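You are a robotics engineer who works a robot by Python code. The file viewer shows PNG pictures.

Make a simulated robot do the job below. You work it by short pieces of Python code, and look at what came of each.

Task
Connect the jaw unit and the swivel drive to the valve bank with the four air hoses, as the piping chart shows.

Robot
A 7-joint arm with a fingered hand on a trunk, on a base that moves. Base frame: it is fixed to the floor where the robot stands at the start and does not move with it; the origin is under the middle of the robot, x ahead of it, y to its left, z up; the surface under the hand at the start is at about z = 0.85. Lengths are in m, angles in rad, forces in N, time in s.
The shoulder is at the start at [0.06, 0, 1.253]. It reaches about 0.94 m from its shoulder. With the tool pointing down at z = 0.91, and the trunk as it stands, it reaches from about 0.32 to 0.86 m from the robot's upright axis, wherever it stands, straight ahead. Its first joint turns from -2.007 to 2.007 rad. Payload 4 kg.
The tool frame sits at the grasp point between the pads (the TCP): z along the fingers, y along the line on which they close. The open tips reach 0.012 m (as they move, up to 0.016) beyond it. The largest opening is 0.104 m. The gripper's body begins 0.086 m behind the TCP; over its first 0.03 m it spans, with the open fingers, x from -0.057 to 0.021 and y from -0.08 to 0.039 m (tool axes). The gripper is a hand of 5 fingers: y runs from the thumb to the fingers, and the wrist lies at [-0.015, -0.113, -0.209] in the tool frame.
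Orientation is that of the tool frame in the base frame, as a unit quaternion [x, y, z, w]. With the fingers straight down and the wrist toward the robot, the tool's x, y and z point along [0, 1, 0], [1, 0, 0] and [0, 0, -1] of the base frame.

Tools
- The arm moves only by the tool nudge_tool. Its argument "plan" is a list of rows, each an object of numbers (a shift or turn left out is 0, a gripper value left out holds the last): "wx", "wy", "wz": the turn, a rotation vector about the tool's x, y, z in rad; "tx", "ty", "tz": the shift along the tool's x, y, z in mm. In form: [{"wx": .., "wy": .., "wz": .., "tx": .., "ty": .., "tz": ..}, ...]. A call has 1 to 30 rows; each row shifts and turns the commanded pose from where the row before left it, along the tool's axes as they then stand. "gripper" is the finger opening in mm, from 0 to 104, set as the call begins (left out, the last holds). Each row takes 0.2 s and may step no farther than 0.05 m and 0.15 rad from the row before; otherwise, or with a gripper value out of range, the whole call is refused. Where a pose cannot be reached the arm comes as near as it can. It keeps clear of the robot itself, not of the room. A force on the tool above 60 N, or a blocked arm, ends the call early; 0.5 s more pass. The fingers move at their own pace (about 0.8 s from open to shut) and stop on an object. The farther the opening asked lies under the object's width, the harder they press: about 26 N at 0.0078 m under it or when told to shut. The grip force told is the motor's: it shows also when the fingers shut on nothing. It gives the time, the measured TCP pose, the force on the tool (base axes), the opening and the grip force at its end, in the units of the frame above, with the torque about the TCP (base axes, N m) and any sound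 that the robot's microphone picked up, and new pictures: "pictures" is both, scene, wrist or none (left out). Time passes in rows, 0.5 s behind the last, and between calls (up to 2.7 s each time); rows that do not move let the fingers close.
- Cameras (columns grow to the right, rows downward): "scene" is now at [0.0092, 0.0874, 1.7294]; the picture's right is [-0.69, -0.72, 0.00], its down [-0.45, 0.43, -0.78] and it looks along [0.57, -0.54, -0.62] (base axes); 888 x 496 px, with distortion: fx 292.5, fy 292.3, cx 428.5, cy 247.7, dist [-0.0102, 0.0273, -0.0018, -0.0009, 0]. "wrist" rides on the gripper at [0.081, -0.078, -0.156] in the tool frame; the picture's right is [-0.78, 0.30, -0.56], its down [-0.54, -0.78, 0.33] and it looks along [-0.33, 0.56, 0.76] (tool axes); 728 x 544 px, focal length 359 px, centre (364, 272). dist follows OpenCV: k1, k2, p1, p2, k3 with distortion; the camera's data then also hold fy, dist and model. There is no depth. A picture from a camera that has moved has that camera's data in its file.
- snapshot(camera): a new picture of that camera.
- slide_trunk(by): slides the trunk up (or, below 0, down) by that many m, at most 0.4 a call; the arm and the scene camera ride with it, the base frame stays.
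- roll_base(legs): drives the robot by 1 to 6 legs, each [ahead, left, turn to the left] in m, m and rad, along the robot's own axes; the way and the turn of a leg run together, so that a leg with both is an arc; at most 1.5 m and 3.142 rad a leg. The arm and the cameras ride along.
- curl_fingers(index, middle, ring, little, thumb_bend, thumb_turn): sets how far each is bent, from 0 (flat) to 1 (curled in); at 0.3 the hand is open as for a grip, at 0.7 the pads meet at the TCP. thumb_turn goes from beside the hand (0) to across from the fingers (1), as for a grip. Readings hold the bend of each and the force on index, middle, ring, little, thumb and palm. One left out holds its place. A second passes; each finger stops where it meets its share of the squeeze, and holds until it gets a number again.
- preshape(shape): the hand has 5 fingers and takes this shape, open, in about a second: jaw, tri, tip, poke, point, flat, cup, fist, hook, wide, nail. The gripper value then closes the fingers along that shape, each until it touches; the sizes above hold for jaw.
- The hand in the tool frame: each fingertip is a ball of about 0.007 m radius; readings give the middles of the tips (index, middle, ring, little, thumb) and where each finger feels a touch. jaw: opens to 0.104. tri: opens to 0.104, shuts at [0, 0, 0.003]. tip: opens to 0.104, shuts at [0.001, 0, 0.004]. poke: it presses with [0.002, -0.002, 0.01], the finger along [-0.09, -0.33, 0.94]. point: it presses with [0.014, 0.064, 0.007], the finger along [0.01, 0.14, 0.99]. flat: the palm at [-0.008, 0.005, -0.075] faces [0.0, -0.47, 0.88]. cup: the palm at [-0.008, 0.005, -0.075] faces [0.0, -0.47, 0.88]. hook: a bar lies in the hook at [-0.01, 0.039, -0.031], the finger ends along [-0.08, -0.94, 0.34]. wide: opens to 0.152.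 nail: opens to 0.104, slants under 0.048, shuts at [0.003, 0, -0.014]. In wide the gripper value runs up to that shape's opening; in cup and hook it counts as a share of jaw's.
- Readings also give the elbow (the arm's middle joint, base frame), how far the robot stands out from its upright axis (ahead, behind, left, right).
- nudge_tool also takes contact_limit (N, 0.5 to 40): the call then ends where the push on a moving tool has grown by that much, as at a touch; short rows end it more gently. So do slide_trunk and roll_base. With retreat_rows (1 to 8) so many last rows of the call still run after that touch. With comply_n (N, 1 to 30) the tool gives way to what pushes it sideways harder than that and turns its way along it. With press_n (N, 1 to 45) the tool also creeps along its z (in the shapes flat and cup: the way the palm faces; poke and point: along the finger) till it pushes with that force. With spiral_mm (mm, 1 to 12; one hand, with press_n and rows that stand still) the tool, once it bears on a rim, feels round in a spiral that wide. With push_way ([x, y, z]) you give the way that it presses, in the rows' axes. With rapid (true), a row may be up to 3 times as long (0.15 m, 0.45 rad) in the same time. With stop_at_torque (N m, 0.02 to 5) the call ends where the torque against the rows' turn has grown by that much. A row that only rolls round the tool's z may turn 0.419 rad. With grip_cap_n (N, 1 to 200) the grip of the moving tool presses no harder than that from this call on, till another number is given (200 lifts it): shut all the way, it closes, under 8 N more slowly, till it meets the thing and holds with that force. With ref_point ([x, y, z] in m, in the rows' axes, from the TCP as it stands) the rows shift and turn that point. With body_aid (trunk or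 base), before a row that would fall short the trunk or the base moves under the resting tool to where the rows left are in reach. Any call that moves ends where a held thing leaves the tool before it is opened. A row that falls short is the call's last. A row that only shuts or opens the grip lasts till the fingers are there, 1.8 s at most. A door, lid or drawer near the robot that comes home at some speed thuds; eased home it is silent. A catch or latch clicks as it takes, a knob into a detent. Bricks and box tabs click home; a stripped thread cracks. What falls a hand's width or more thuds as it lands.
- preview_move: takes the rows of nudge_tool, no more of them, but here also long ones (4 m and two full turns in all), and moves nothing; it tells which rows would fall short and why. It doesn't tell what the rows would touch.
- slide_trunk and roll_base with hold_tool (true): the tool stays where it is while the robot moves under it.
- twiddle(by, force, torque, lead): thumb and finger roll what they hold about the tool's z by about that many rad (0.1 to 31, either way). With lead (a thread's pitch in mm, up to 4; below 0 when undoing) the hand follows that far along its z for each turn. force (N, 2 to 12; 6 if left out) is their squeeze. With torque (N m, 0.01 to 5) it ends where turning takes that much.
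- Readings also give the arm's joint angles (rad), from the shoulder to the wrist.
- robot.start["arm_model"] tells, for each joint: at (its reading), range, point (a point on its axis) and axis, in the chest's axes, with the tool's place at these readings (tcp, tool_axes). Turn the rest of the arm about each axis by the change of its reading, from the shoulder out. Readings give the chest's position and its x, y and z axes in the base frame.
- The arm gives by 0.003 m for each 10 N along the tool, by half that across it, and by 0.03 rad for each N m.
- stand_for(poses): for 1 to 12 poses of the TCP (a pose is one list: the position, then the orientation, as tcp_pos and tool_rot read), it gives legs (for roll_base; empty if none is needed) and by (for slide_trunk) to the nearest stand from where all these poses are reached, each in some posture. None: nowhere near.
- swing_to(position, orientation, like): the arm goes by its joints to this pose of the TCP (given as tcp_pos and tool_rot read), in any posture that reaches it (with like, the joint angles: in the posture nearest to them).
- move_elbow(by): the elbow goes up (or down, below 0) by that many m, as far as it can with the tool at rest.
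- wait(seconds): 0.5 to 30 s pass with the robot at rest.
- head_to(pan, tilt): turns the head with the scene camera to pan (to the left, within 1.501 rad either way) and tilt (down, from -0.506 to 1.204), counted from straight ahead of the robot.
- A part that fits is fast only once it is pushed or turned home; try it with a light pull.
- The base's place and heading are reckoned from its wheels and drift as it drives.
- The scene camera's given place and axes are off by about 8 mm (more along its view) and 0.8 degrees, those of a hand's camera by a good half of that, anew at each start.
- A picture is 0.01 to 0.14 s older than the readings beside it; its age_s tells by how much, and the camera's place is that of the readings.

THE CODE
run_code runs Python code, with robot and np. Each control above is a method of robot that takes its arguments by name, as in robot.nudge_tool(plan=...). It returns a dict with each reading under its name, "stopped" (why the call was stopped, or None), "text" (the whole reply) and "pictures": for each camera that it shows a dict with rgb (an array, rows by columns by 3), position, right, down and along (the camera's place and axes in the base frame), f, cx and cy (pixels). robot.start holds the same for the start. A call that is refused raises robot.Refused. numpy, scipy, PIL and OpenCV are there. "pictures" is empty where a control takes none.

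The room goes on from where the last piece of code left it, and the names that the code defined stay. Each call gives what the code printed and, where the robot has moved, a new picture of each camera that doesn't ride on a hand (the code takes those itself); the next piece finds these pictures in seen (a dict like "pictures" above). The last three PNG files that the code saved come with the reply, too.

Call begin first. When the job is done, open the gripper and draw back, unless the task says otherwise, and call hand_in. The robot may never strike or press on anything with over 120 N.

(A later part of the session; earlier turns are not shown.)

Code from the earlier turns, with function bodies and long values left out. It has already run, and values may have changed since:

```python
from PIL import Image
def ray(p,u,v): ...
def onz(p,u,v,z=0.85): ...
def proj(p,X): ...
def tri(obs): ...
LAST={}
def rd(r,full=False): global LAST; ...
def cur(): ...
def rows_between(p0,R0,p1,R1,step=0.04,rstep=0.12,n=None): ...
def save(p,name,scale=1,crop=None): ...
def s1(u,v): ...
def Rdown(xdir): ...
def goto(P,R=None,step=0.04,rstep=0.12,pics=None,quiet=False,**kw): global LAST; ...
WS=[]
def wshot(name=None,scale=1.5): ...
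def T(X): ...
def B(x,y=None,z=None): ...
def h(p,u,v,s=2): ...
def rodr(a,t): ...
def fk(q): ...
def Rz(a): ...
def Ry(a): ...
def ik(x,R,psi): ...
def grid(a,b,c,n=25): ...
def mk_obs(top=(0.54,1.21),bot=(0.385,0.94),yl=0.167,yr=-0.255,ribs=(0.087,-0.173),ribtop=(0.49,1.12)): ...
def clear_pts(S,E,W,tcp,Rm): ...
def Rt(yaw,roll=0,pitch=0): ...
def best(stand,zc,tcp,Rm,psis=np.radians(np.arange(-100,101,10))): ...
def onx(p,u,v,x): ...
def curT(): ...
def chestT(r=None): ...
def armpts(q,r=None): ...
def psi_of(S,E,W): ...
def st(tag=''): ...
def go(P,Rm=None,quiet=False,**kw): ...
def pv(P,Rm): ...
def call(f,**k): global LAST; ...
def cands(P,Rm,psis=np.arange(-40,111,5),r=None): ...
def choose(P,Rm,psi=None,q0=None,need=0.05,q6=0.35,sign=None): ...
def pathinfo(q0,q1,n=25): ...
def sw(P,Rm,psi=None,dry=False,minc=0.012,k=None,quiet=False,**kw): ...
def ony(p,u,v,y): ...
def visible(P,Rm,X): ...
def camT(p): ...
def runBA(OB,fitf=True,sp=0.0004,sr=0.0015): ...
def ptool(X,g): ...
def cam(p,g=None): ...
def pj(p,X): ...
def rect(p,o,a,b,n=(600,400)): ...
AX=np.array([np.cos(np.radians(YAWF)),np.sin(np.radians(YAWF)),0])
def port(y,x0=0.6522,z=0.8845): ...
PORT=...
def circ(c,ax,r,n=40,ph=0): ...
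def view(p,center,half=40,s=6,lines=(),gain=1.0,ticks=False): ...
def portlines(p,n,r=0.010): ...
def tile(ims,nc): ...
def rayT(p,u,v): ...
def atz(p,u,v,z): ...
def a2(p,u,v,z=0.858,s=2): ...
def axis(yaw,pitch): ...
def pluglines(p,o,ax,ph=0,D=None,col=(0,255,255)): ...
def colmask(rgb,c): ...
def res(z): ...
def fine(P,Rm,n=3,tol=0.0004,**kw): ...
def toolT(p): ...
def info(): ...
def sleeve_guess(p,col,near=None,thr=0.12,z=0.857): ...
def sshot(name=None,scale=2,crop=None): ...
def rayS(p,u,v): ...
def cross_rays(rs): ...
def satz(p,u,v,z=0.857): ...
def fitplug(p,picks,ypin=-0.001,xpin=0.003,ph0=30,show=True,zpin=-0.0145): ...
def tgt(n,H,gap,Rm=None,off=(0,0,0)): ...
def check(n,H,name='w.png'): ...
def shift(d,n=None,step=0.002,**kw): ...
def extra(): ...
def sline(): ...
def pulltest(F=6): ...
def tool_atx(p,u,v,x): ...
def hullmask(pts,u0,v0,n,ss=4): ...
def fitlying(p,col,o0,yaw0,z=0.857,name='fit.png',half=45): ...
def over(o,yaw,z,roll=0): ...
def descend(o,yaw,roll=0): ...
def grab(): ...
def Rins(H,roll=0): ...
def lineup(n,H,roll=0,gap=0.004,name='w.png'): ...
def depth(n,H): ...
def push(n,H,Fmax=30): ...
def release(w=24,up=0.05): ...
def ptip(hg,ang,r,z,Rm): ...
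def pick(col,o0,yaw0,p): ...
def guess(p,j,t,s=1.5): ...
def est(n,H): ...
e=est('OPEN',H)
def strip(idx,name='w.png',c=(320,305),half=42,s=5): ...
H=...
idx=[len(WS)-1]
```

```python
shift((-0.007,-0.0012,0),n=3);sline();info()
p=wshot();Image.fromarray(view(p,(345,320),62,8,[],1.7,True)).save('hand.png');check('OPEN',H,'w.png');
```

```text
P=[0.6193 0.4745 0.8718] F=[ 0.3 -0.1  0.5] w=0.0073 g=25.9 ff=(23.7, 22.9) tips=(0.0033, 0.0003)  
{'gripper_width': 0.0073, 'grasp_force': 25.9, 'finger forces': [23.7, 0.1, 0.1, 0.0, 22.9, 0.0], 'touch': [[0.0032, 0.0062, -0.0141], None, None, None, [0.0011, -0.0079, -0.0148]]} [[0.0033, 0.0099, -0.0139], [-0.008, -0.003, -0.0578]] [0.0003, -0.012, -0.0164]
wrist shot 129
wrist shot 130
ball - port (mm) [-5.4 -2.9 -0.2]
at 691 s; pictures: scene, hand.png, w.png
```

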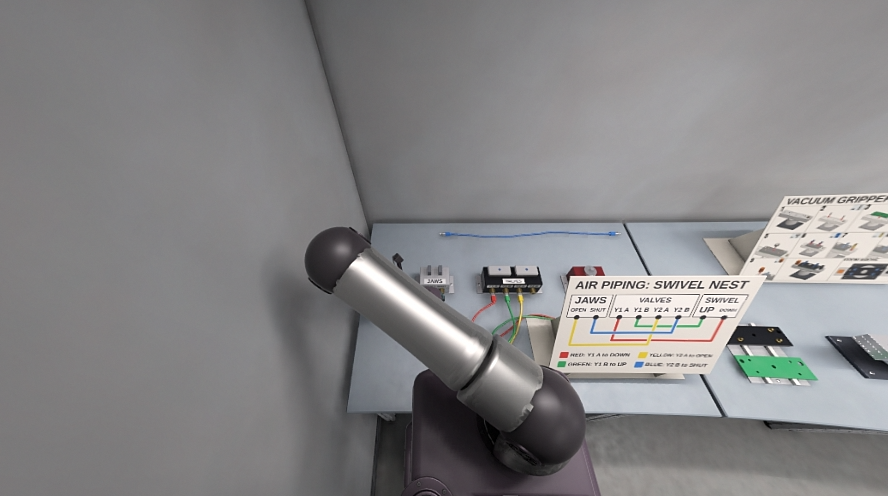

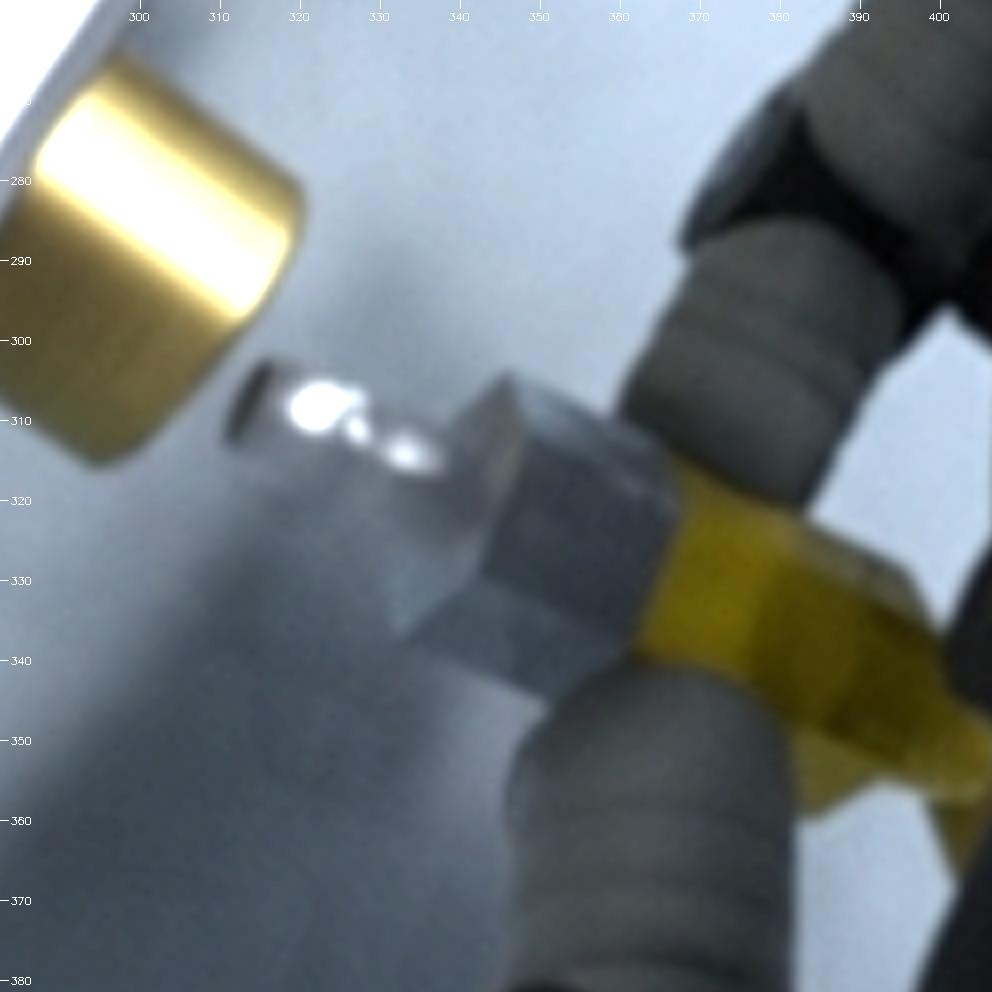

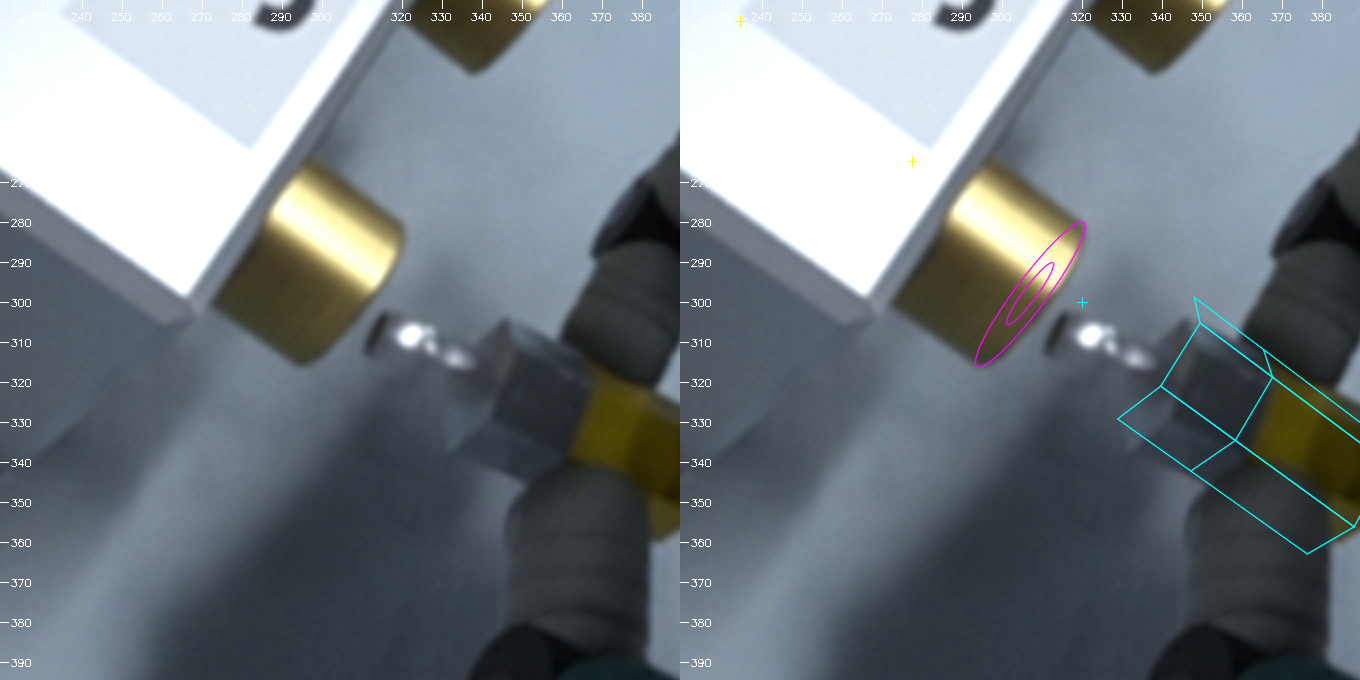

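```python
H=fitplug(WS[-2],dict(ball=(319.7,310.3),n0=(346,304),n1=(348.5,312),n2=(342.5,329.5),n3=(332.5,338),j1=(368,320.5),j2=(361.5,338.5),r0=(396,329),r3=(383.5,360.5)),ypin=-0.0015,xpin=0.002,ph0=12)
def aim(n,H,roll,off=(0,0,-0.0007),gap=0.003,rot=True):
    P,Rm=tgt(n,H,gap,Rins(H,roll),off)
    if rot: go(P-AX*0.002,Rm,step=0.004,rstep=0.03,contact_limit=5)
    want=np.array(off)-(0.004+gap)*AX
    for i in range(4):
        e=est(n,H)-want;print('err',(e*1000).round(1))
        if np.linalg.norm(e[1:])<0.0008 and abs(e[0])<0.0025:break
        shift(-e*[0.7,0.6,0.6],n=1)
    return check(n,H,'w.png')
aim('OPEN',H,0);
```

```text
o [ 0.0071 -0.0017 -0.0128] yaw(+y) -3.9 pitch(+z) 4.1 roll 16 ball [ 0.0275 -0.0031 -0.0113] res [-1.4  0.3  0.6 -0.3  0.7 -0.6 -0.9 -0.6 -0.3 -0.6  1.2  1.2  0.8  0.4
 -0.4 -0.4  0.2  1.1  0.5  0.7 -1.3  0.5] sd [0.0004 0.0003 0.0007 0.6935 1.1105 1.6108]
 t=692.1 P=[0.6176 0.4795 0.8693] ypr=(-3.8,3.9,-0.1) F=[-0.3  0.4 -0.3] w=0.0079 g=26.4 zc=1.316 psi=22 q=[-0.96  1.33 -0.34  1.61 -0.19  0.7   2.62] cl={'up': 0.089, 'fore': 0.094, 'hand': 0.107, 'cam': 0.162}  
wrist shot 131
err [-2.7  1.8 -1.2]
wrist shot 132
err [ 0.   0.6 -0.7]
wrist shot 133
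err [-0.7 -0.3  0.1]
wrist shot 134
ball - port (mm) [-8.   0.2 -0.9]
at 693 s; pictures: scene, fit.png, w.png
```

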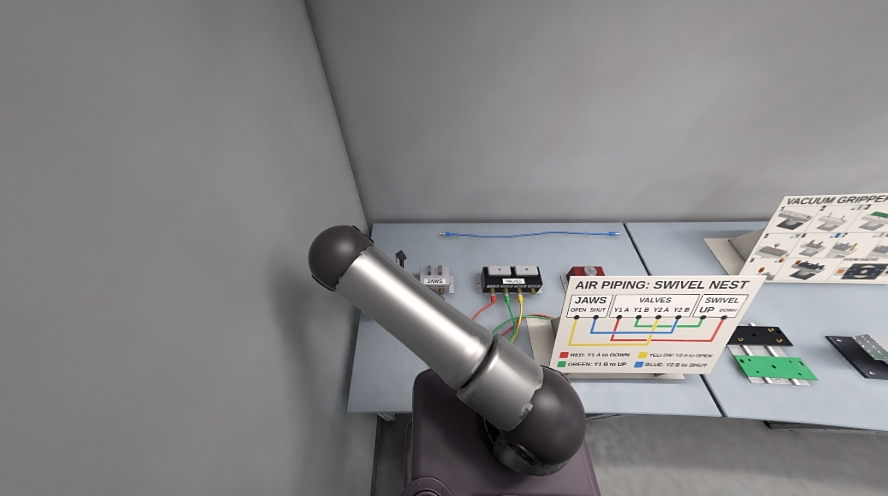

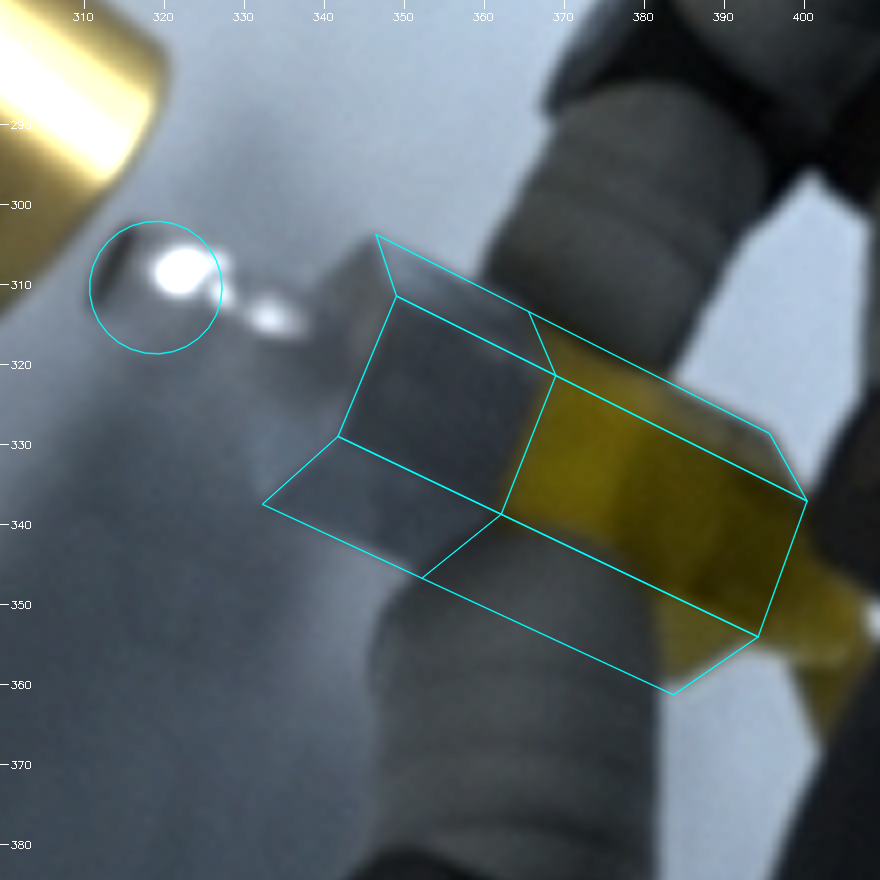

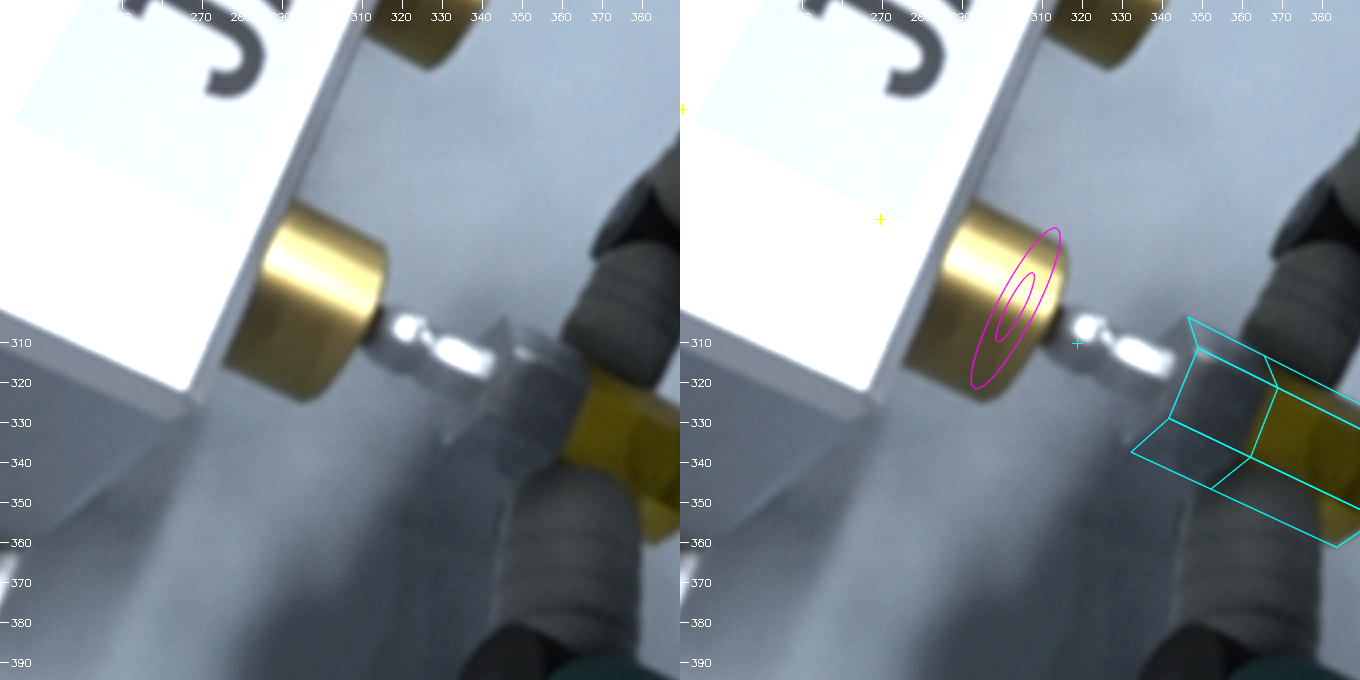

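```python
idx=[]
shift((0.001,0.0009,0.0),n=1);sline();print(est('OPEN',H)*1000);idx.append(len(WS)-1)
for i in range(6):
    shift(AX*0.0016,n=1);sline();print(est('OPEN',H)*1000);idx.append(len(WS)-1)
    if T(LAST['ft_force'])[0]<-4.5:break
strip(idx[-4:])
```

```text
P=[0.6214 0.4791 0.8705] F=[ 0.5  0.6 -0.5] w=0.0079 g=25.8 ff=(23.9, 22.4) tips=(0.0043, 0.0023)  
wrist shot 135
[-6.4164  0.4372 -0.7552]
P=[0.6226 0.4784 0.8699] F=[ 0.3  0.5 -0.9] w=0.0079 g=26.0 ff=(23.7, 22.3) tips=(0.0043, 0.0023)  
wrist shot 136
[-4.8989  0.8725 -0.8897]
P=[0.6239 0.4798 0.8697] F=[ 0.2 -0.  -0.7] w=0.0079 g=26.2 ff=(23.8, 22.3) tips=(0.0043, 0.0023)  
wrist shot 137
[-3.2503  1.6602 -0.5228]
P=[0.6254 0.4783 0.8712] F=[-1.4  0.1 -0.6] w=0.0079 g=26.7 ff=(23.8, 22.2) tips=(0.0043, 0.0023)  
wrist shot 138
[-1.8768  0.902  -0.5934]
P=[0.627  0.4802 0.8714] F=[-3.8 -1.  -0.5] w=0.0079 g=26.0 ff=(23.8, 22.0) tips=(0.0043, 0.0023)  
wrist shot 139
[-0.9181  2.6603  0.2217]
P=[0.6281 0.4803 0.8697] F=[-4.8 -1.   0. ] w=0.0074 g=25.9 ff=(23.3, 20.7) tips=(0.003, 0.0022)  
wrist shot 140
[-0.357   1.5837 -0.9761]
at 696 s; pictures: scene, w.png
```

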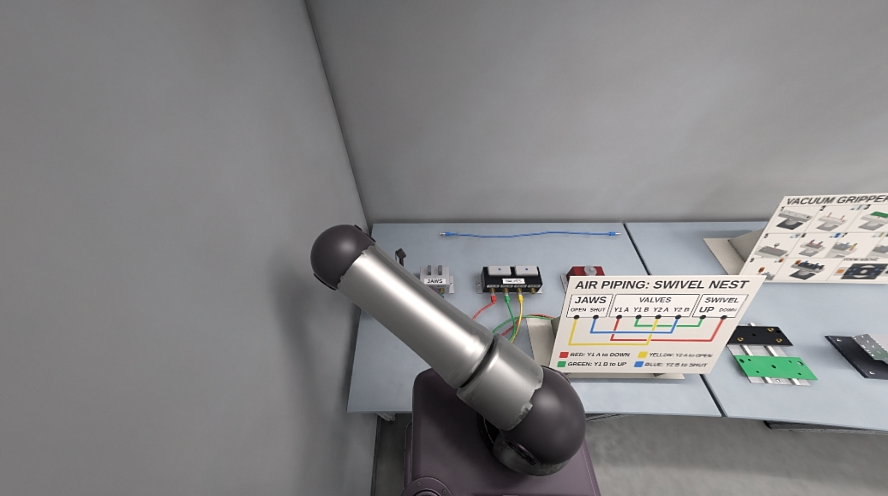

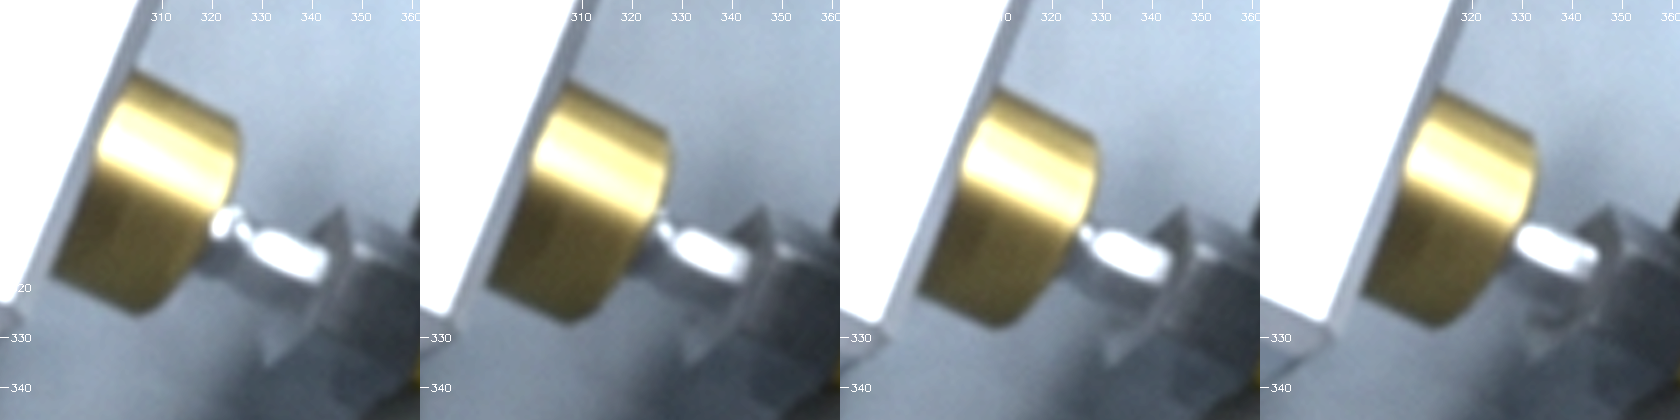

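```python
shift(AX*0.002+np.array([0,-0.0005,0]),n=1);sline()
ok=push('OPEN',H);print(ok);st()
if ok:
    p=pulltest();Image.fromarray(view(p,(345,320),85,5,[],1.6,True)).save('hand.png')
else: check('OPEN',H,'w.png')
```

```text
P=[0.6303 0.4785 0.8684] F=[-5.1  0.8  1.1] w=0.0074 g=26.3 ff=(23.0, 22.4) tips=(0.0031, 0.002)  
d=2.6 P=[0.6304 0.4784 0.8686] F=[-7.8  0.2  0. ] w=0.0074 g=26.3 ff=(22.5, 21.9) tips=(0.0032, 0.0024)  
d=3.8 P=[0.6316 0.4783 0.8703] F=[-10.2   0.6   0. ] w=0.0074 g=26.3 ff=(22.2, 21.9) tips=(0.0032, 0.0013)  
d=5.2 P=[0.633  0.4778 0.8708] F=[-12.4   0.5   0.7] w=0.0073 g=25.7 ff=(21.6, 21.9) tips=(0.0032, 0.0013)  
d=5.6 P=[0.6334 0.4777 0.8705] F=[-13.3   1.2   0.8] w=0.0073 g=25.7 ff=(21.4, 22.2) tips=(0.0032, 0.0013)  
d=5.3 P=[0.6331 0.4784 0.8693] F=[-14.8   2.2   0.6] w=0.0074 g=26.2 ff=(21.0, 22.3) tips=(0.0032, 0.0013)  
d=5.4 P=[0.6332 0.4782 0.8703] F=[-16.1   0.3   0.1] w=0.0075 g=26.2 ff=(21.4, 21.6) tips=(0.0042, 0.0013)  
d=5.6 P=[0.6334 0.4781 0.8703] F=[-17.1   0.9   0.3] w=0.0075 g=26.2 ff=(21.2, 21.9) tips=(0.0042, 0.0013)  
d=5.8 P=[0.6336 0.478  0.8703] F=[-17.6   1.3   0.4] w=0.0075 g=25.8 ff=(20.8, 22.2) tips=(0.0042, 0.0013)  
d=10.2 P=[0.638  0.4777 0.8709] F=[-15.8   1.1   0.8] w=0.0075 g=26.2 ff=(20.7, 22.4) tips=(0.0042, 0.0001) {'heard': 'snap'} 
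True
 t=700.7 P=[0.638  0.4777 0.8709] ypr=(-4.5,4.2,0.2) F=[-15.8   1.1   0.8] w=0.0075 g=26.2 zc=1.312 psi=22 q=[-0.92  1.33 -0.34  1.55 -0.21  0.74  2.61] cl={'up': 0.097, 'fore': 0.102, 'hand': 0.106, 'cam': 0.164}  [('heard', 'snap')]
P=[0.6377 0.4777 0.8708] F=[-10.8   0.7   2.3] w=0.0075 g=25.7 ff=(21.6, 22.1) tips=(0.0042, 0.0002)  
P=[0.6371 0.4784 0.8695] F=[-4.2  0.3  2.9] w=0.0076 g=25.9 ff=(22.1, 23.2) tips=(0.0042, 0.0002)  
P=[0.637  0.4783 0.8694] F=[-4.7  1.5  2.9] w=0.0076 g=25.9 ff=(22.3, 23.3) tips=(0.0042, 0.0002)  
P=[0.6367 0.4785 0.8693] F=[-2.4  0.7  2.5] w=0.0076 g=25.9 ff=(22.6, 23.3) tips=(0.0042, 0.0024)  
P=[0.6354 0.4791 0.8712] F=[2.  0.5 2.8] w=0.0076 g=26.0 ff=(23.1, 23.3) tips=(0.0042, 0.0024)  
P=[0.6349 0.4795 0.8713] F=[4.5 1.  0.3] w=0.0076 g=25.8 ff=(24.1, 23.0) tips=(0.0042, 0.0026)  
P=[0.6351 0.4796 0.8702] F=[7.9 0.7 0.1] w=0.0076 g=25.8 ff=(23.9, 23.1) tips=(0.0042, 0.0026)  
wrist shot 141
P=[0.6354 0.4779 0.8701] F=[0.8 0.7 1.7] w=0.0073 g=26.1 ff=(24.0, 24.2) tips=(0.0042, 0.0022)
at 705 s; pictures: scene, hand.png
```

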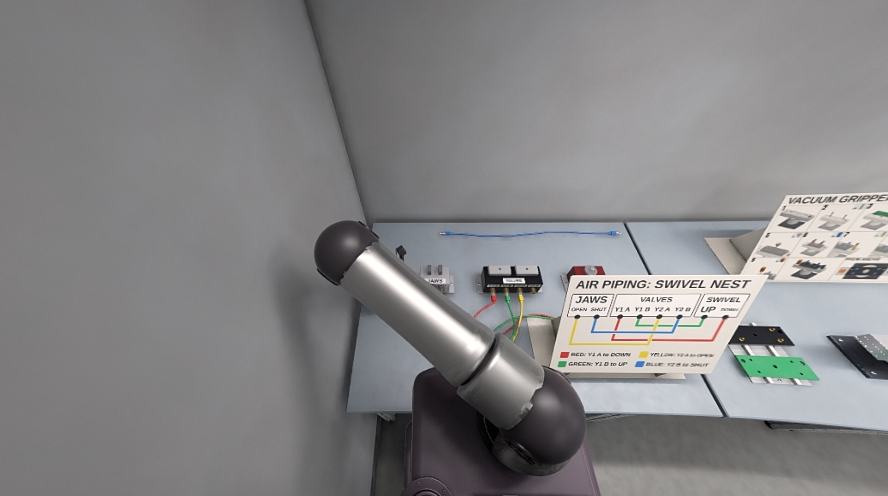

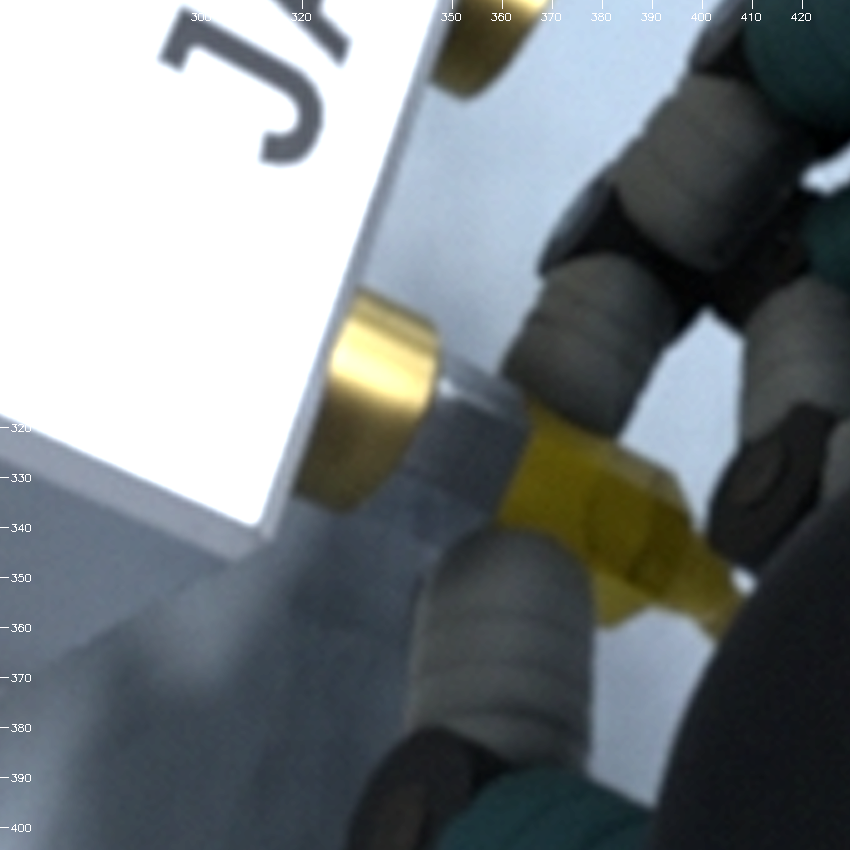

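```python
release(w=24,up=0.09)
wshot('w0.png',1.3)
sw((0.72,0.45,1.04),Rt(30),psi=15,sign=1,q6=0,dry=True)
for P,Rm in [((0.90,0.39,0.98),Rt(90)),((0.922,0.39,0.845),Rt(90))]:
    cs=cands(P,Rm,np.arange(-30,70,10))
    print(P)
    for k in cs:
        if k['mg']>0.15: print('  ',int(k['psi']),k['q'].round(2),{a:round(b,3) for a,b in k['cl'].items()})
```

```text
P=[0.6349 0.4784 0.8702] F=[0.7 0.3 0.4] w=0.0252 g=0.1 ff=(0.0, 0.1) tips=(0.0035, 0.0022)  
P=[0.6355 0.4791 0.8906] F=[ 0.2 -0.4  0.3] w=0.0252 g=0.1 ff=(0.0, 0.1) tips=(0.0035, 0.0022)  
 t=710.5 P=[0.6331 0.4793 0.9813] ypr=(-4.4,4.3,-0.1) F=[ 0.7 -0.1  0.4] w=0.0252 g=0.0 zc=1.321 psi=20 q=[-0.96  1.05 -0.39  1.72 -0.22  0.83  2.54] cl={'up': 0.116, 'fore': 0.105, 'hand': 0.105, 'cam': 0.164}  
wrist shot 142
plan psi 15 [-0.77  0.88 -0.34  1.77 -0.67  0.65  2.16] {'up': 0.116, 'fore': 0.105, 'hand': 0.105, 'cam': 0.157} zmin 0.981 dev [0.003 0.001 0.002]
(0.9, 0.39, 0.98)
   -30 [ 0.25  1.21  0.54  1.38 -1.83  0.38  1.5 ] {'up': 0.196, 'fore': 0.169, 'hand': 0.06, 'cam': 0.148}
   -30 [ 0.25  1.21  0.54  1.38  1.31 -0.38 -1.65] {'up': 0.196, 'fore': 0.169, 'hand': 0.06, 'cam': 0.148}
   -20 [ 0.15  1.17  0.37  1.38 -1.78  0.27  1.58] {'up': 0.217, 'fore': 0.169, 'hand': 0.06, 'cam': 0.148}
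   -20 [ 0.15  1.17  0.37  1.38  1.37 -0.27 -1.57] {'up': 0.217, 'fore': 0.169, 'hand': 0.06, 'cam': 0.148}
   -10 [ 0.03  1.13  0.19  1.38 -1.73  0.16  1.67] {'up': 0.236, 'fore': 0.169, 'hand': 0.06, 'cam': 0.148}
   -10 [ 0.03  1.13  0.19  1.38  1.41 -0.16 -1.47] {'up': 0.236, 'fore': 0.169, 'hand': 0.06, 'cam': 0.148}
   0 [-0.09  1.12  0.    1.38 -1.8   0.05  1.87] {'up': 0.25, 'fore': 0.169, 'hand': 0.06, 'cam': 0.148}
   0 [-0.09  1.12  0.    1.38  1.34 -0.05 -1.27] {'up': 0.25, 'fore': 0.169, 'hand': 0.06, 'cam': 0.148}
   10 [-0.22  1.13 -0.19  1.38  1.78  0.06 -1.58] {'up': 0.262, 'fore': 0.169, 'hand': 0.06, 'cam': 0.148}
   10 [-0.22  1.13 -0.19  1.38 -1.36 -0.06  1.56] {'up': 0.262, 'fore': 0.169, 'hand': 0.06, 'cam': 0.148}
   20 [-0.33  1.17 -0.37  1.38  1.74  0.17 -1.39] {'up': 0.262, 'fore': 0.169, 'hand': 0.06, 'cam': 0.148}
   20 [-0.33  1.17 -0.37  1.38 -1.41 -0.17  1.75] {'up': 0.262, 'fore': 0.169, 'hand': 0.06, 'cam': 0.148}
   30 [-0.44  1.21 -0.54  1.38  1.78  0.28 -1.3 ] {'up': 0.227, 'fore': 0.169, 'hand': 0.06, 'cam': 0.148}
   30 [-0.44  1.21 -0.54  1.38 -1.36 -0.28  1.84] {'up': 0.227, 'fore': 0.169, 'hand': 0.06, 'cam': 0.148}
   40 [-0.54  1.28 -0.71  1.38  1.84  0.39 -1.22] {'up': 0.196, 'fore': 0.169, 'hand': 0.06, 'cam': 0.148}
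   40 [-0.54  1.28 -0.71  1.38 -1.3  -0.39  1.92] {'up': 0.196, 'fore': 0.169, 'hand': 0.06, 'cam': 0.148}
   50 [-0.62  1.36 -0.86  1.38  1.9   0.49 -1.14] {'up': 0.169, 'fore': 0.169, 'hand': 0.06, 'cam': 0.148}
   50 [-0.62  1.36 -0.86  1.38 -1.24 -0.49  2.  ] {'up': 0.169, 'fore': 0.169, 'hand': 0.06, 'cam': 0.148}
   60 [-0.68  1.45 -1.01  1.38  1.97  0.6  -1.07] {'up': 0.147, 'fore': 0.152, 'hand': 0.06, 'cam': 0.148}
   60 [-0.68  1.45 -1.01  1.38 -1.17 -0.6   2.07] {'up': 0.147, 'fore': 0.152, 'hand': 0.06, 'cam': 0.148}
(0.922, 0.39, 0.845)
   -30 [ 0.16  1.56  0.47  1.05 -2.01  0.3   1.61] {'up': 0.126, 'fore': 0.133, 'hand': 0.038, 'cam': 0.126}
   -30 [ 0.16  1.56  0.47  1.05  1.13 -0.3  -1.53] {'up': 0.126, 'fore': 0.133, 'hand': 0.038, 'cam': 0.126}
   -20 [ 0.08  1.53  0.31  1.05 -1.99  0.22  1.75] {'up': 0.15, 'fore': 0.147, 'hand': 0.038, 'cam': 0.126}
   -20 [ 0.08  1.53  0.31  1.05  1.15 -0.22 -1.39] {'up': 0.15, 'fore': 0.147, 'hand': 0.038, 'cam': 0.126}
   -10 [-0.    1.51  0.16  1.05 -2.04  0.14  1.96] {'up': 0.172, 'fore': 0.147, 'hand': 0.038, 'cam': 0.126}
   -10 [-0.    1.51  0.16  1.05  1.1  -0.14 -1.18] {'up': 0.172, 'fore': 0.147, 'hand': 0.038, 'cam': 0.126}
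   0 [-0.09  1.5   0.    1.05 -2.38  0.07  2.45] {'up': 0.191, 'fore': 0.147, 'hand': 0.038, 'cam': 0.126}
   0 [-0.09  1.5   0.    1.05  0.76 -0.07 -0.69] {'up': 0.191, 'fore': 0.147, 'hand': 0.038, 'cam': 0.126}
   10 [-0.18  1.51 -0.16  1.05  2.61  0.06 -2.38] {'up': 0.208, 'fore': 0.147, 'hand': 0.038, 'cam': 0.126}
   10 [-0.18  1.51 -0.16  1.05 -0.53 -0.06  0.76] {'up': 0.208, 'fore': 0.147, 'hand': 0.038, 'cam': 0.126}
   20 [-0.26  1.53 -0.31  1.05  2.08  0.12 -1.71] {'up': 0.222, 'fore': 0.147, 'hand': 0.038, 'cam': 0.126}
   20 [-0.26  1.53 -0.31  1.05 -1.06 -0.12  1.44] {'up': 0.222, 'fore': 0.147, 'hand': 0.038, 'cam': 0.126}
   30 [-0.34  1.56 -0.47  1.05  2.    0.2  -1.46] {'up': 0.234, 'fore': 0.147, 'hand': 0.038, 'cam': 0.126}
   30 [-0.34  1.56 -0.47  1.05 -1.15 -0.2   1.68] {'up': 0.234, 'fore': 0.147, 'hand': 0.038, 'cam': 0.126}
   40 [-0.42  1.61 -0.62  1.05  2.    0.28 -1.31] {'up': 0.226, 'fore': 0.147, 'hand': 0.038, 'cam': 0.126}
   40 [-0.42  1.61 -0.62  1.05 -1.14 -0.28  1.83] {'up': 0.226, 'fore': 0.147, 'hand': 0.038, 'cam': 0.126}
   50 [-0.48  1.66 -0.76  1.05  2.04  0.36 -1.19] {'up': 0.205, 'fore': 0.147, 'hand': 0.038, 'cam': 0.126}
   50 [-0.48  1.66 -0.76  1.05 -1.1  -0.36  1.95] {'up': 0.205, 'fore': 0.147, 'hand': 0.038, 'cam': 0.126}
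   60 [-0.54  1.73 -0.91  1.05  2.09  0.44 -1.09] {'up': 0.188, 'fore': 0.147, 'hand': 0.038, 'cam': 0.126}
   60 [-0.54  1.73 -0.91  1.05 -1.05 -0.44  2.05] {'up': 0.188, 'fore': 0.147, 'hand': 0.038, 'cam': 0.126}
at 710 s; pictures: scene, w0.png
```

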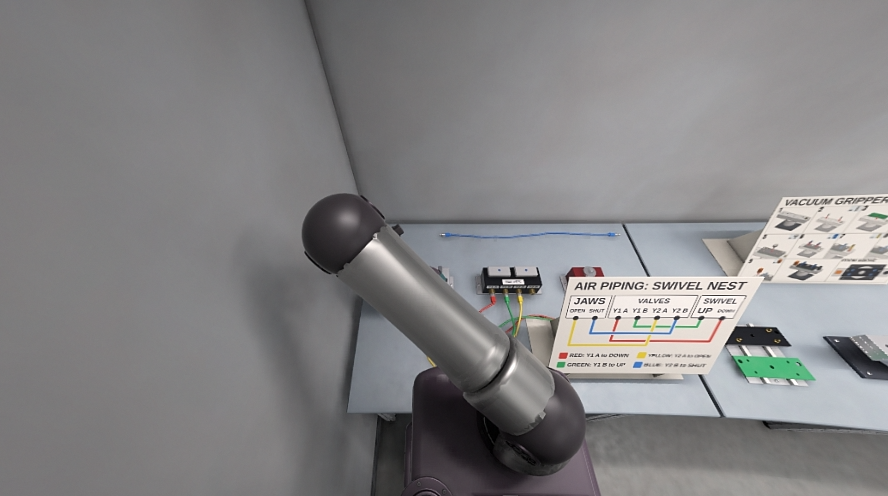

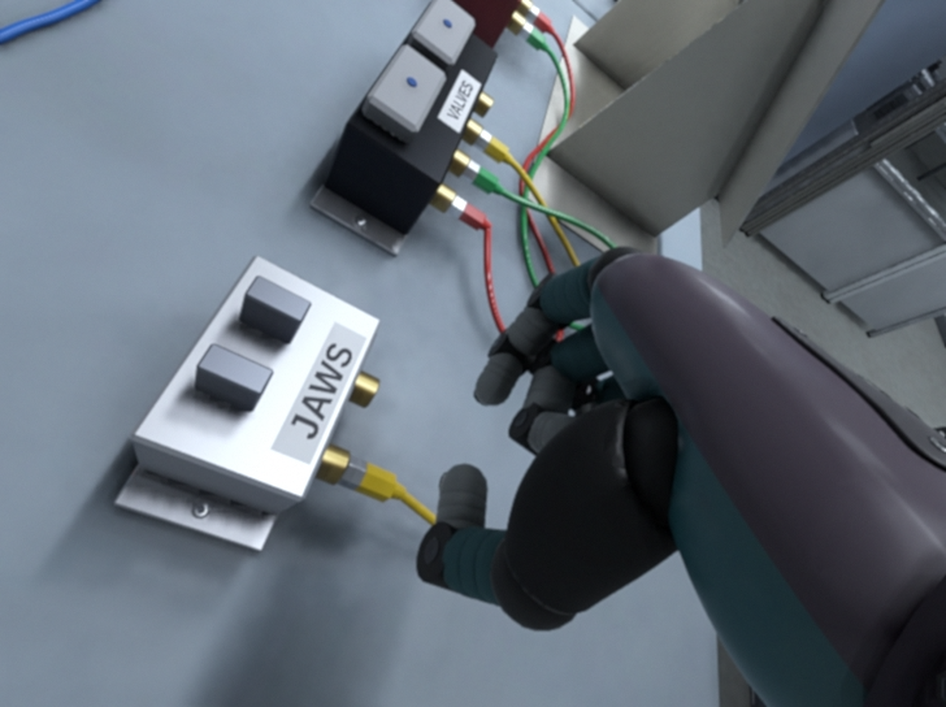

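```python
sw((0.72,0.45,1.04),Rt(30),psi=5,sign=1,q6=0)
sw((0.86,0.41,1.0),Rt(85),psi=-25,sign=1,q6=0)
call('nudge_tool',plan=[{}]*2,gripper=28)
go((0.91,0.39,0.94),Rt(90),step=0.01,contact_limit=4)
p=wshot('w.png',1.5)
```

```text
plan psi 5 [-0.6   0.85 -0.11  1.77 -0.9   0.74  2.31] {'up': 0.116, 'fore': 0.105, 'hand': 0.105, 'cam': 0.157} zmin 0.981 dev [0.003 0.002 0.005]
 t=712.6 P=[0.7199 0.4502 1.0388] ypr=(30.2,-0.0,0.1) F=[ 0.2 -0.6 -0.5] w=0.0252 g=0.0 zc=1.321 psi=7 q=[-0.64  0.86 -0.16  1.77 -0.86  0.72  2.28] cl={'up': 0.209, 'fore': 0.158, 'hand': 0.158, 'cam': 0.156}  
plan psi -25 [ 0.18  1.09  0.48  1.56 -1.93  0.45  1.8 ] {'up': 0.209, 'fore': 0.158, 'hand': 0.104, 'cam': 0.156} zmin 0.992 dev [0.006 0.009 0.023]
 t=714.9 P=[0.8598 0.4092 1.    ] ypr=(85.1,0.1,-0.2) F=[-0.9  0.2  0.6] w=0.0252 g=0.0 zc=1.321 psi=-24 q=[ 0.16  1.08  0.46  1.56 -1.92  0.44  1.8 ] cl={'up': 0.231, 'fore': 0.21, 'hand': 0.104, 'cam': 0.181}  
 t=719.3 P=[0.9106 0.3911 0.942 ] ypr=(89.8,-0.3,0.4) F=[ 0.4 -0.3 -0.4] w=0.0292 g=0.0 zc=1.321 psi=-23 q=[ 0.15  1.28  0.4   1.3  -1.9   0.3   1.65] cl={'up': 0.191, 'fore': 0.161, 'hand': 0.05, 'cam': 0.138}  
wrist shot 143
at 719 s; pictures: scene, w.png
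```

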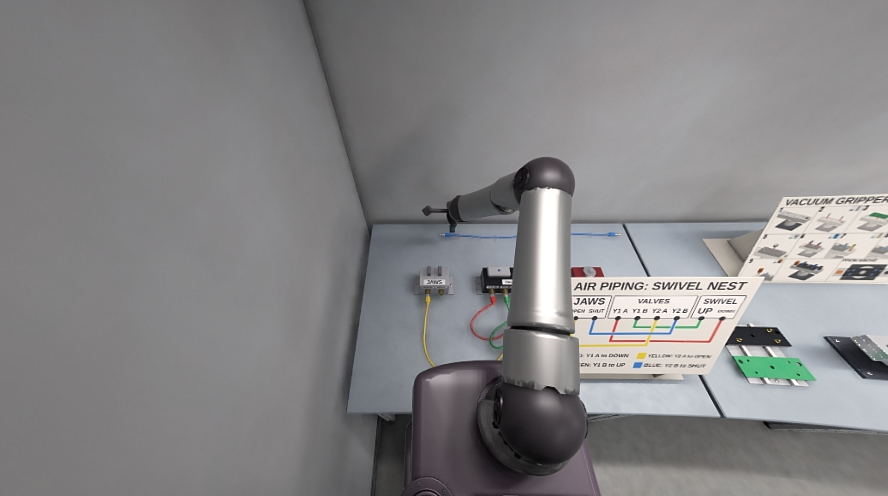

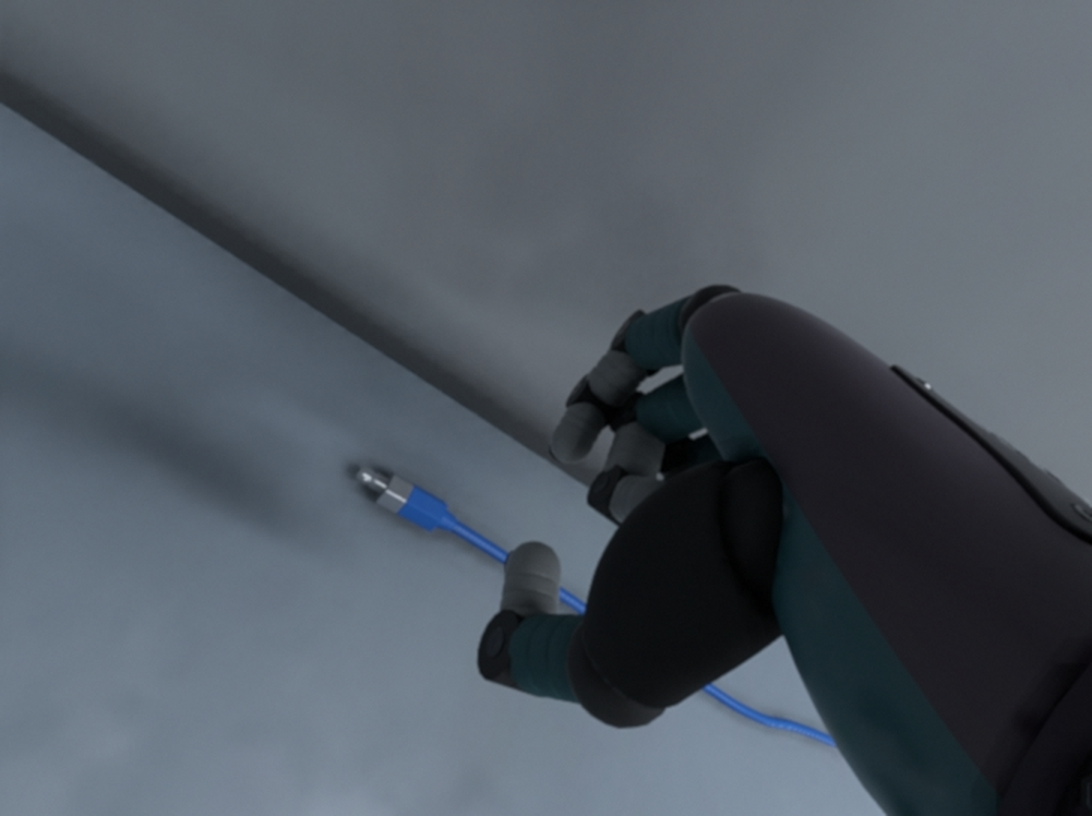

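```python
print(a2(WS[-1],300,295,0.85,1.5),a2(WS[-1],550,462,0.85,1.5))
r=pick('blue',*guess(WS[-1],(405,500),(360,477)),WS[-1])
```

```text
[0.9876 0.4953 0.85  ] [0.9858 0.3433 0.85  ]
[0.9236 0.4093 0.857 ] 91.92255116277163
plug blue [0.9245 0.4098 0.857 ] yaw 89.2
 t=721.9 P=[0.9252 0.4028 0.8924] ypr=(89.2,0.2,-0.3) F=[0.1 0.8 1. ] w=0.0292 g=0.1 zc=1.321 psi=-23 q=[ 0.1   1.42  0.38  1.14 -1.83  0.29  1.59] cl={'up': 0.168, 'fore': 0.144, 'hand': 0.035, 'cam': 0.121}  
wrist shot 144
plug blue [0.9234 0.4099 0.857 ] yaw 91.0
t=727.6 pos=[0.9961 0.1583 0.8436] rot=[0.791 0.612 0.001 0.001] F=[-0.7, -1.7, 1.8] T=[0.03, -0.04, -0.04] w=0.028 g=0.0 stopped=stopped in row 13: the force on the tool changed by as much as was asked; the commanded pose now lies on the row's line, as far along as the tool got
 t=727.6 P=[0.9247 0.4027 0.8436] ypr=(90.0,0.0,0.2) F=[-0.3 -1.8  1.8] w=0.028 g=0.0 zc=1.319 psi=-25 q=[ 0.1   1.55  0.39  1.03 -1.96  0.28  1.67] cl={'up': 0.14, 'fore': 0.144, 'hand': 0.035, 'cam': 0.124} STOP stopped in row 13: the force on the tool changed by as much as was asked; the commanded pose now lies on the row's line, as far along as the tool got 
{'gripper_width': 0.028, 'grasp_force': 0.0, 'finger forces': [1.5, 0.1, 0.0, 0.0, 0.5, 0.0], 'touch': [[0.0061, 0.0173, -0.0081], None, None, None, [0.0029, -0.0217, -0.0071]]} [[0.0025, 0.0204, -0.0136], [-0.0077, -0.0043, -0.0468]] [0.0018, -0.0216, -0.015]
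P=[0.9254 0.4029 0.8429] F=[-0.9  0.6  3.9] w=0.0082 g=26.1 ff=(22.5, 23.1) tips=(0.0055, 0.0027)  
{'gripper_width': 0.0082, 'grasp_force': 26.1, 'finger forces': [22.5, 0.0, 0.0, 0.0, 23.1, 0.0], 'touch': [[0.0039, 0.0055, -0.0144], None, None, None, [0.0034, -0.0084, -0.0141]]} [[0.0055, 0.0097, -0.0136], [-0.0077, -0.0031, -0.0578]] [0.0027, -0.0132, -0.0163]
P=[0.9249 0.403  0.8651] F=[ 0.2 -0.3  0.4] w=0.008 g=25.3 ff=(21.5, 21.4) tips=(0.0055, 0.0027)  
{'gripper_width': 0.008, 'grasp_force': 25.3, 'finger forces': [21.5, 0.0, 0.1, 0.0, 21.4, 0.0], 'touch': [[0.0042, 0.0052, -0.0139], None, None, None, [0.0025, -0.0078, -0.0133]]} [[0.0055, 0.0097, -0.0136], [-0.0077, -0.0031, -0.0578]] [0.0027, -0.0132, -0.0163]
wrist shot 145
at 734 s; pictures: scene, fit.png, hand.png
```

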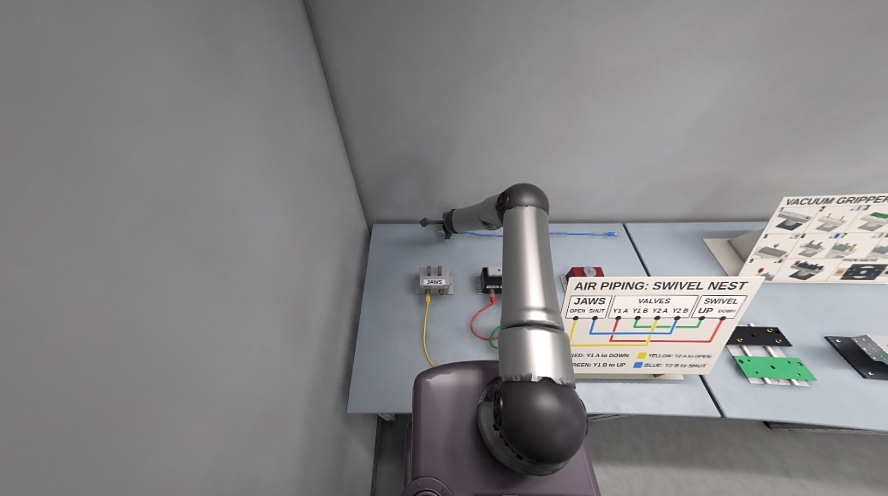

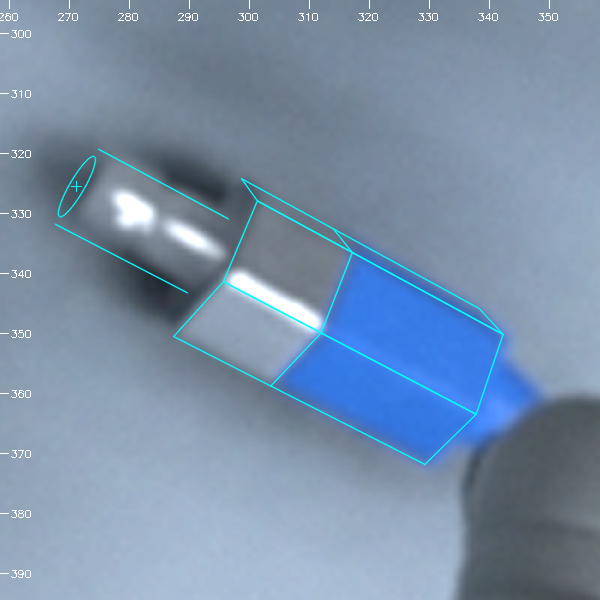

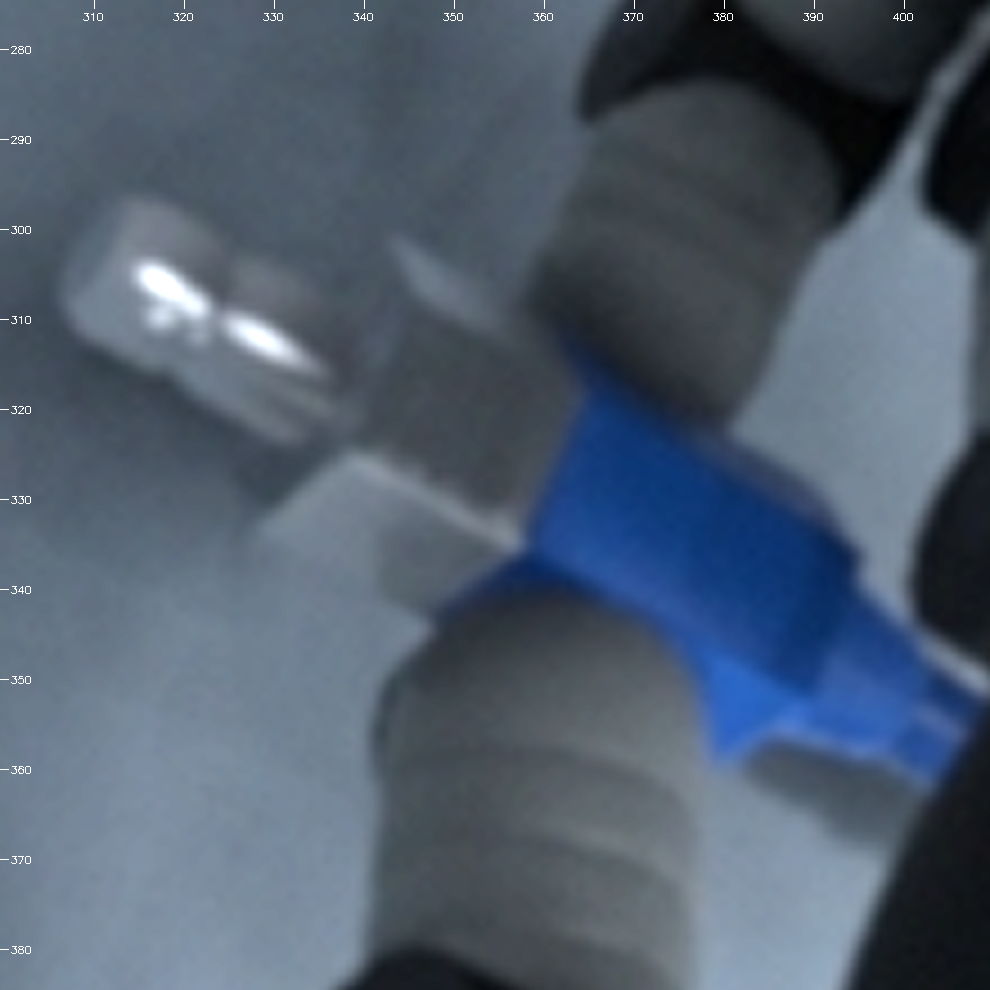

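```python
go((0.905,0.395,0.95),Rt(90),step=0.012,contact_limit=8)
go((0.87,0.36,1.10),Rt(90),step=0.015)
go((0.85,0.31,1.25),Rt(90),step=0.02)
call('slide_trunk',by=round(1.385-LAST['chest position'][2],3));st()
go((0.84,0.27,1.45),Rt(90),step=0.015)
go((0.85,0.29,1.54),Rt(90),step=0.01)
info()
sshot('s.png',3,(380,100,680,400))
```

```text
t=737.6 P=[0.9055 0.3941 0.9513] ypr=(90.0,0.0,-0.4) F=[ 0.2 -1.  -0.5] w=0.0077 g=25.6 zc=1.318 psi=-22 q=[ 0.14  1.25  0.39  1.32 -1.82  0.3   1.58] cl={'up': 0.197, 'fore': 0.162, 'hand': 0.054, 'cam': 0.141}  
 t=740.4 P=[0.8688 0.3598 1.0968] ypr=(90.0,0.0,0.2) F=[-0.4 -0.5 -1.7] w=0.0076 g=25.9 zc=1.318 psi=-23 q=[ 0.33  0.87  0.53  1.6  -1.41  0.33  1.17] cl={'up': 0.26, 'fore': 0.201, 'hand': 0.091, 'cam': 0.18}  
 t=742.7 P=[0.8498 0.3095 1.2515] ypr=(90.0,0.0,0.2) F=[ 0.1  0.  -0.4] w=0.0075 g=25.9 zc=1.319 psi=-32 q=[ 0.72  0.68  0.96  1.59 -0.96  0.61  0.61] cl={'up': 0.286, 'fore': 0.22, 'hand': 0.11, 'cam': 0.199}  
 t=744.3 P=[0.8493 0.3116 1.3166] ypr=(90.0,0.0,0.0) F=[ 0.6  0.2 -0.6] w=0.0075 g=25.7 zc=1.386 psi=-32 q=[ 0.72  0.68  0.96  1.58 -0.97  0.61  0.61] cl={'up': 0.327, 'fore': 0.22, 'hand': 0.111, 'cam': 0.199}  
 t=747.0 P=[0.8406 0.2681 1.4501] ypr=(90.0,0.0,0.2) F=[-0.4 -1.6 -0.6] w=0.0072 g=26.0 zc=1.386 psi=-37 q=[ 0.9   0.59  1.18  1.38 -0.72  0.9   0.3 ] cl={'up': 0.331, 'fore': 0.229, 'hand': 0.119, 'cam': 0.208}  
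 t=749.7 P=[0.8508 0.291  1.5399] ypr=(90.0,0.0,-0.4) F=[-0.3  0.3 -0.6] w=0.0076 g=25.9 zc=1.384 psi=-40 q=[ 0.75  0.58  1.19  1.08 -0.7   1.16  0.25] cl={'up': 0.331, 'fore': 0.219, 'hand': 0.109, 'cam': 0.196}  
{'gripper_width': 0.0076, 'grasp_force': 25.9, 'finger forces': [22.2, 0.0, 0.0, 0.0, 21.7, 0.1], 'touch': [[0.0033, 0.007, -0.0152], None, None, None, [0.0036, -0.008, -0.0143]]} [[0.0042, 0.0107, -0.0139], [-0.0077, -0.0031, -0.0578]] [0.0024, -0.0131, -0.0154]
at 750 s; pictures: scene, s.png
```

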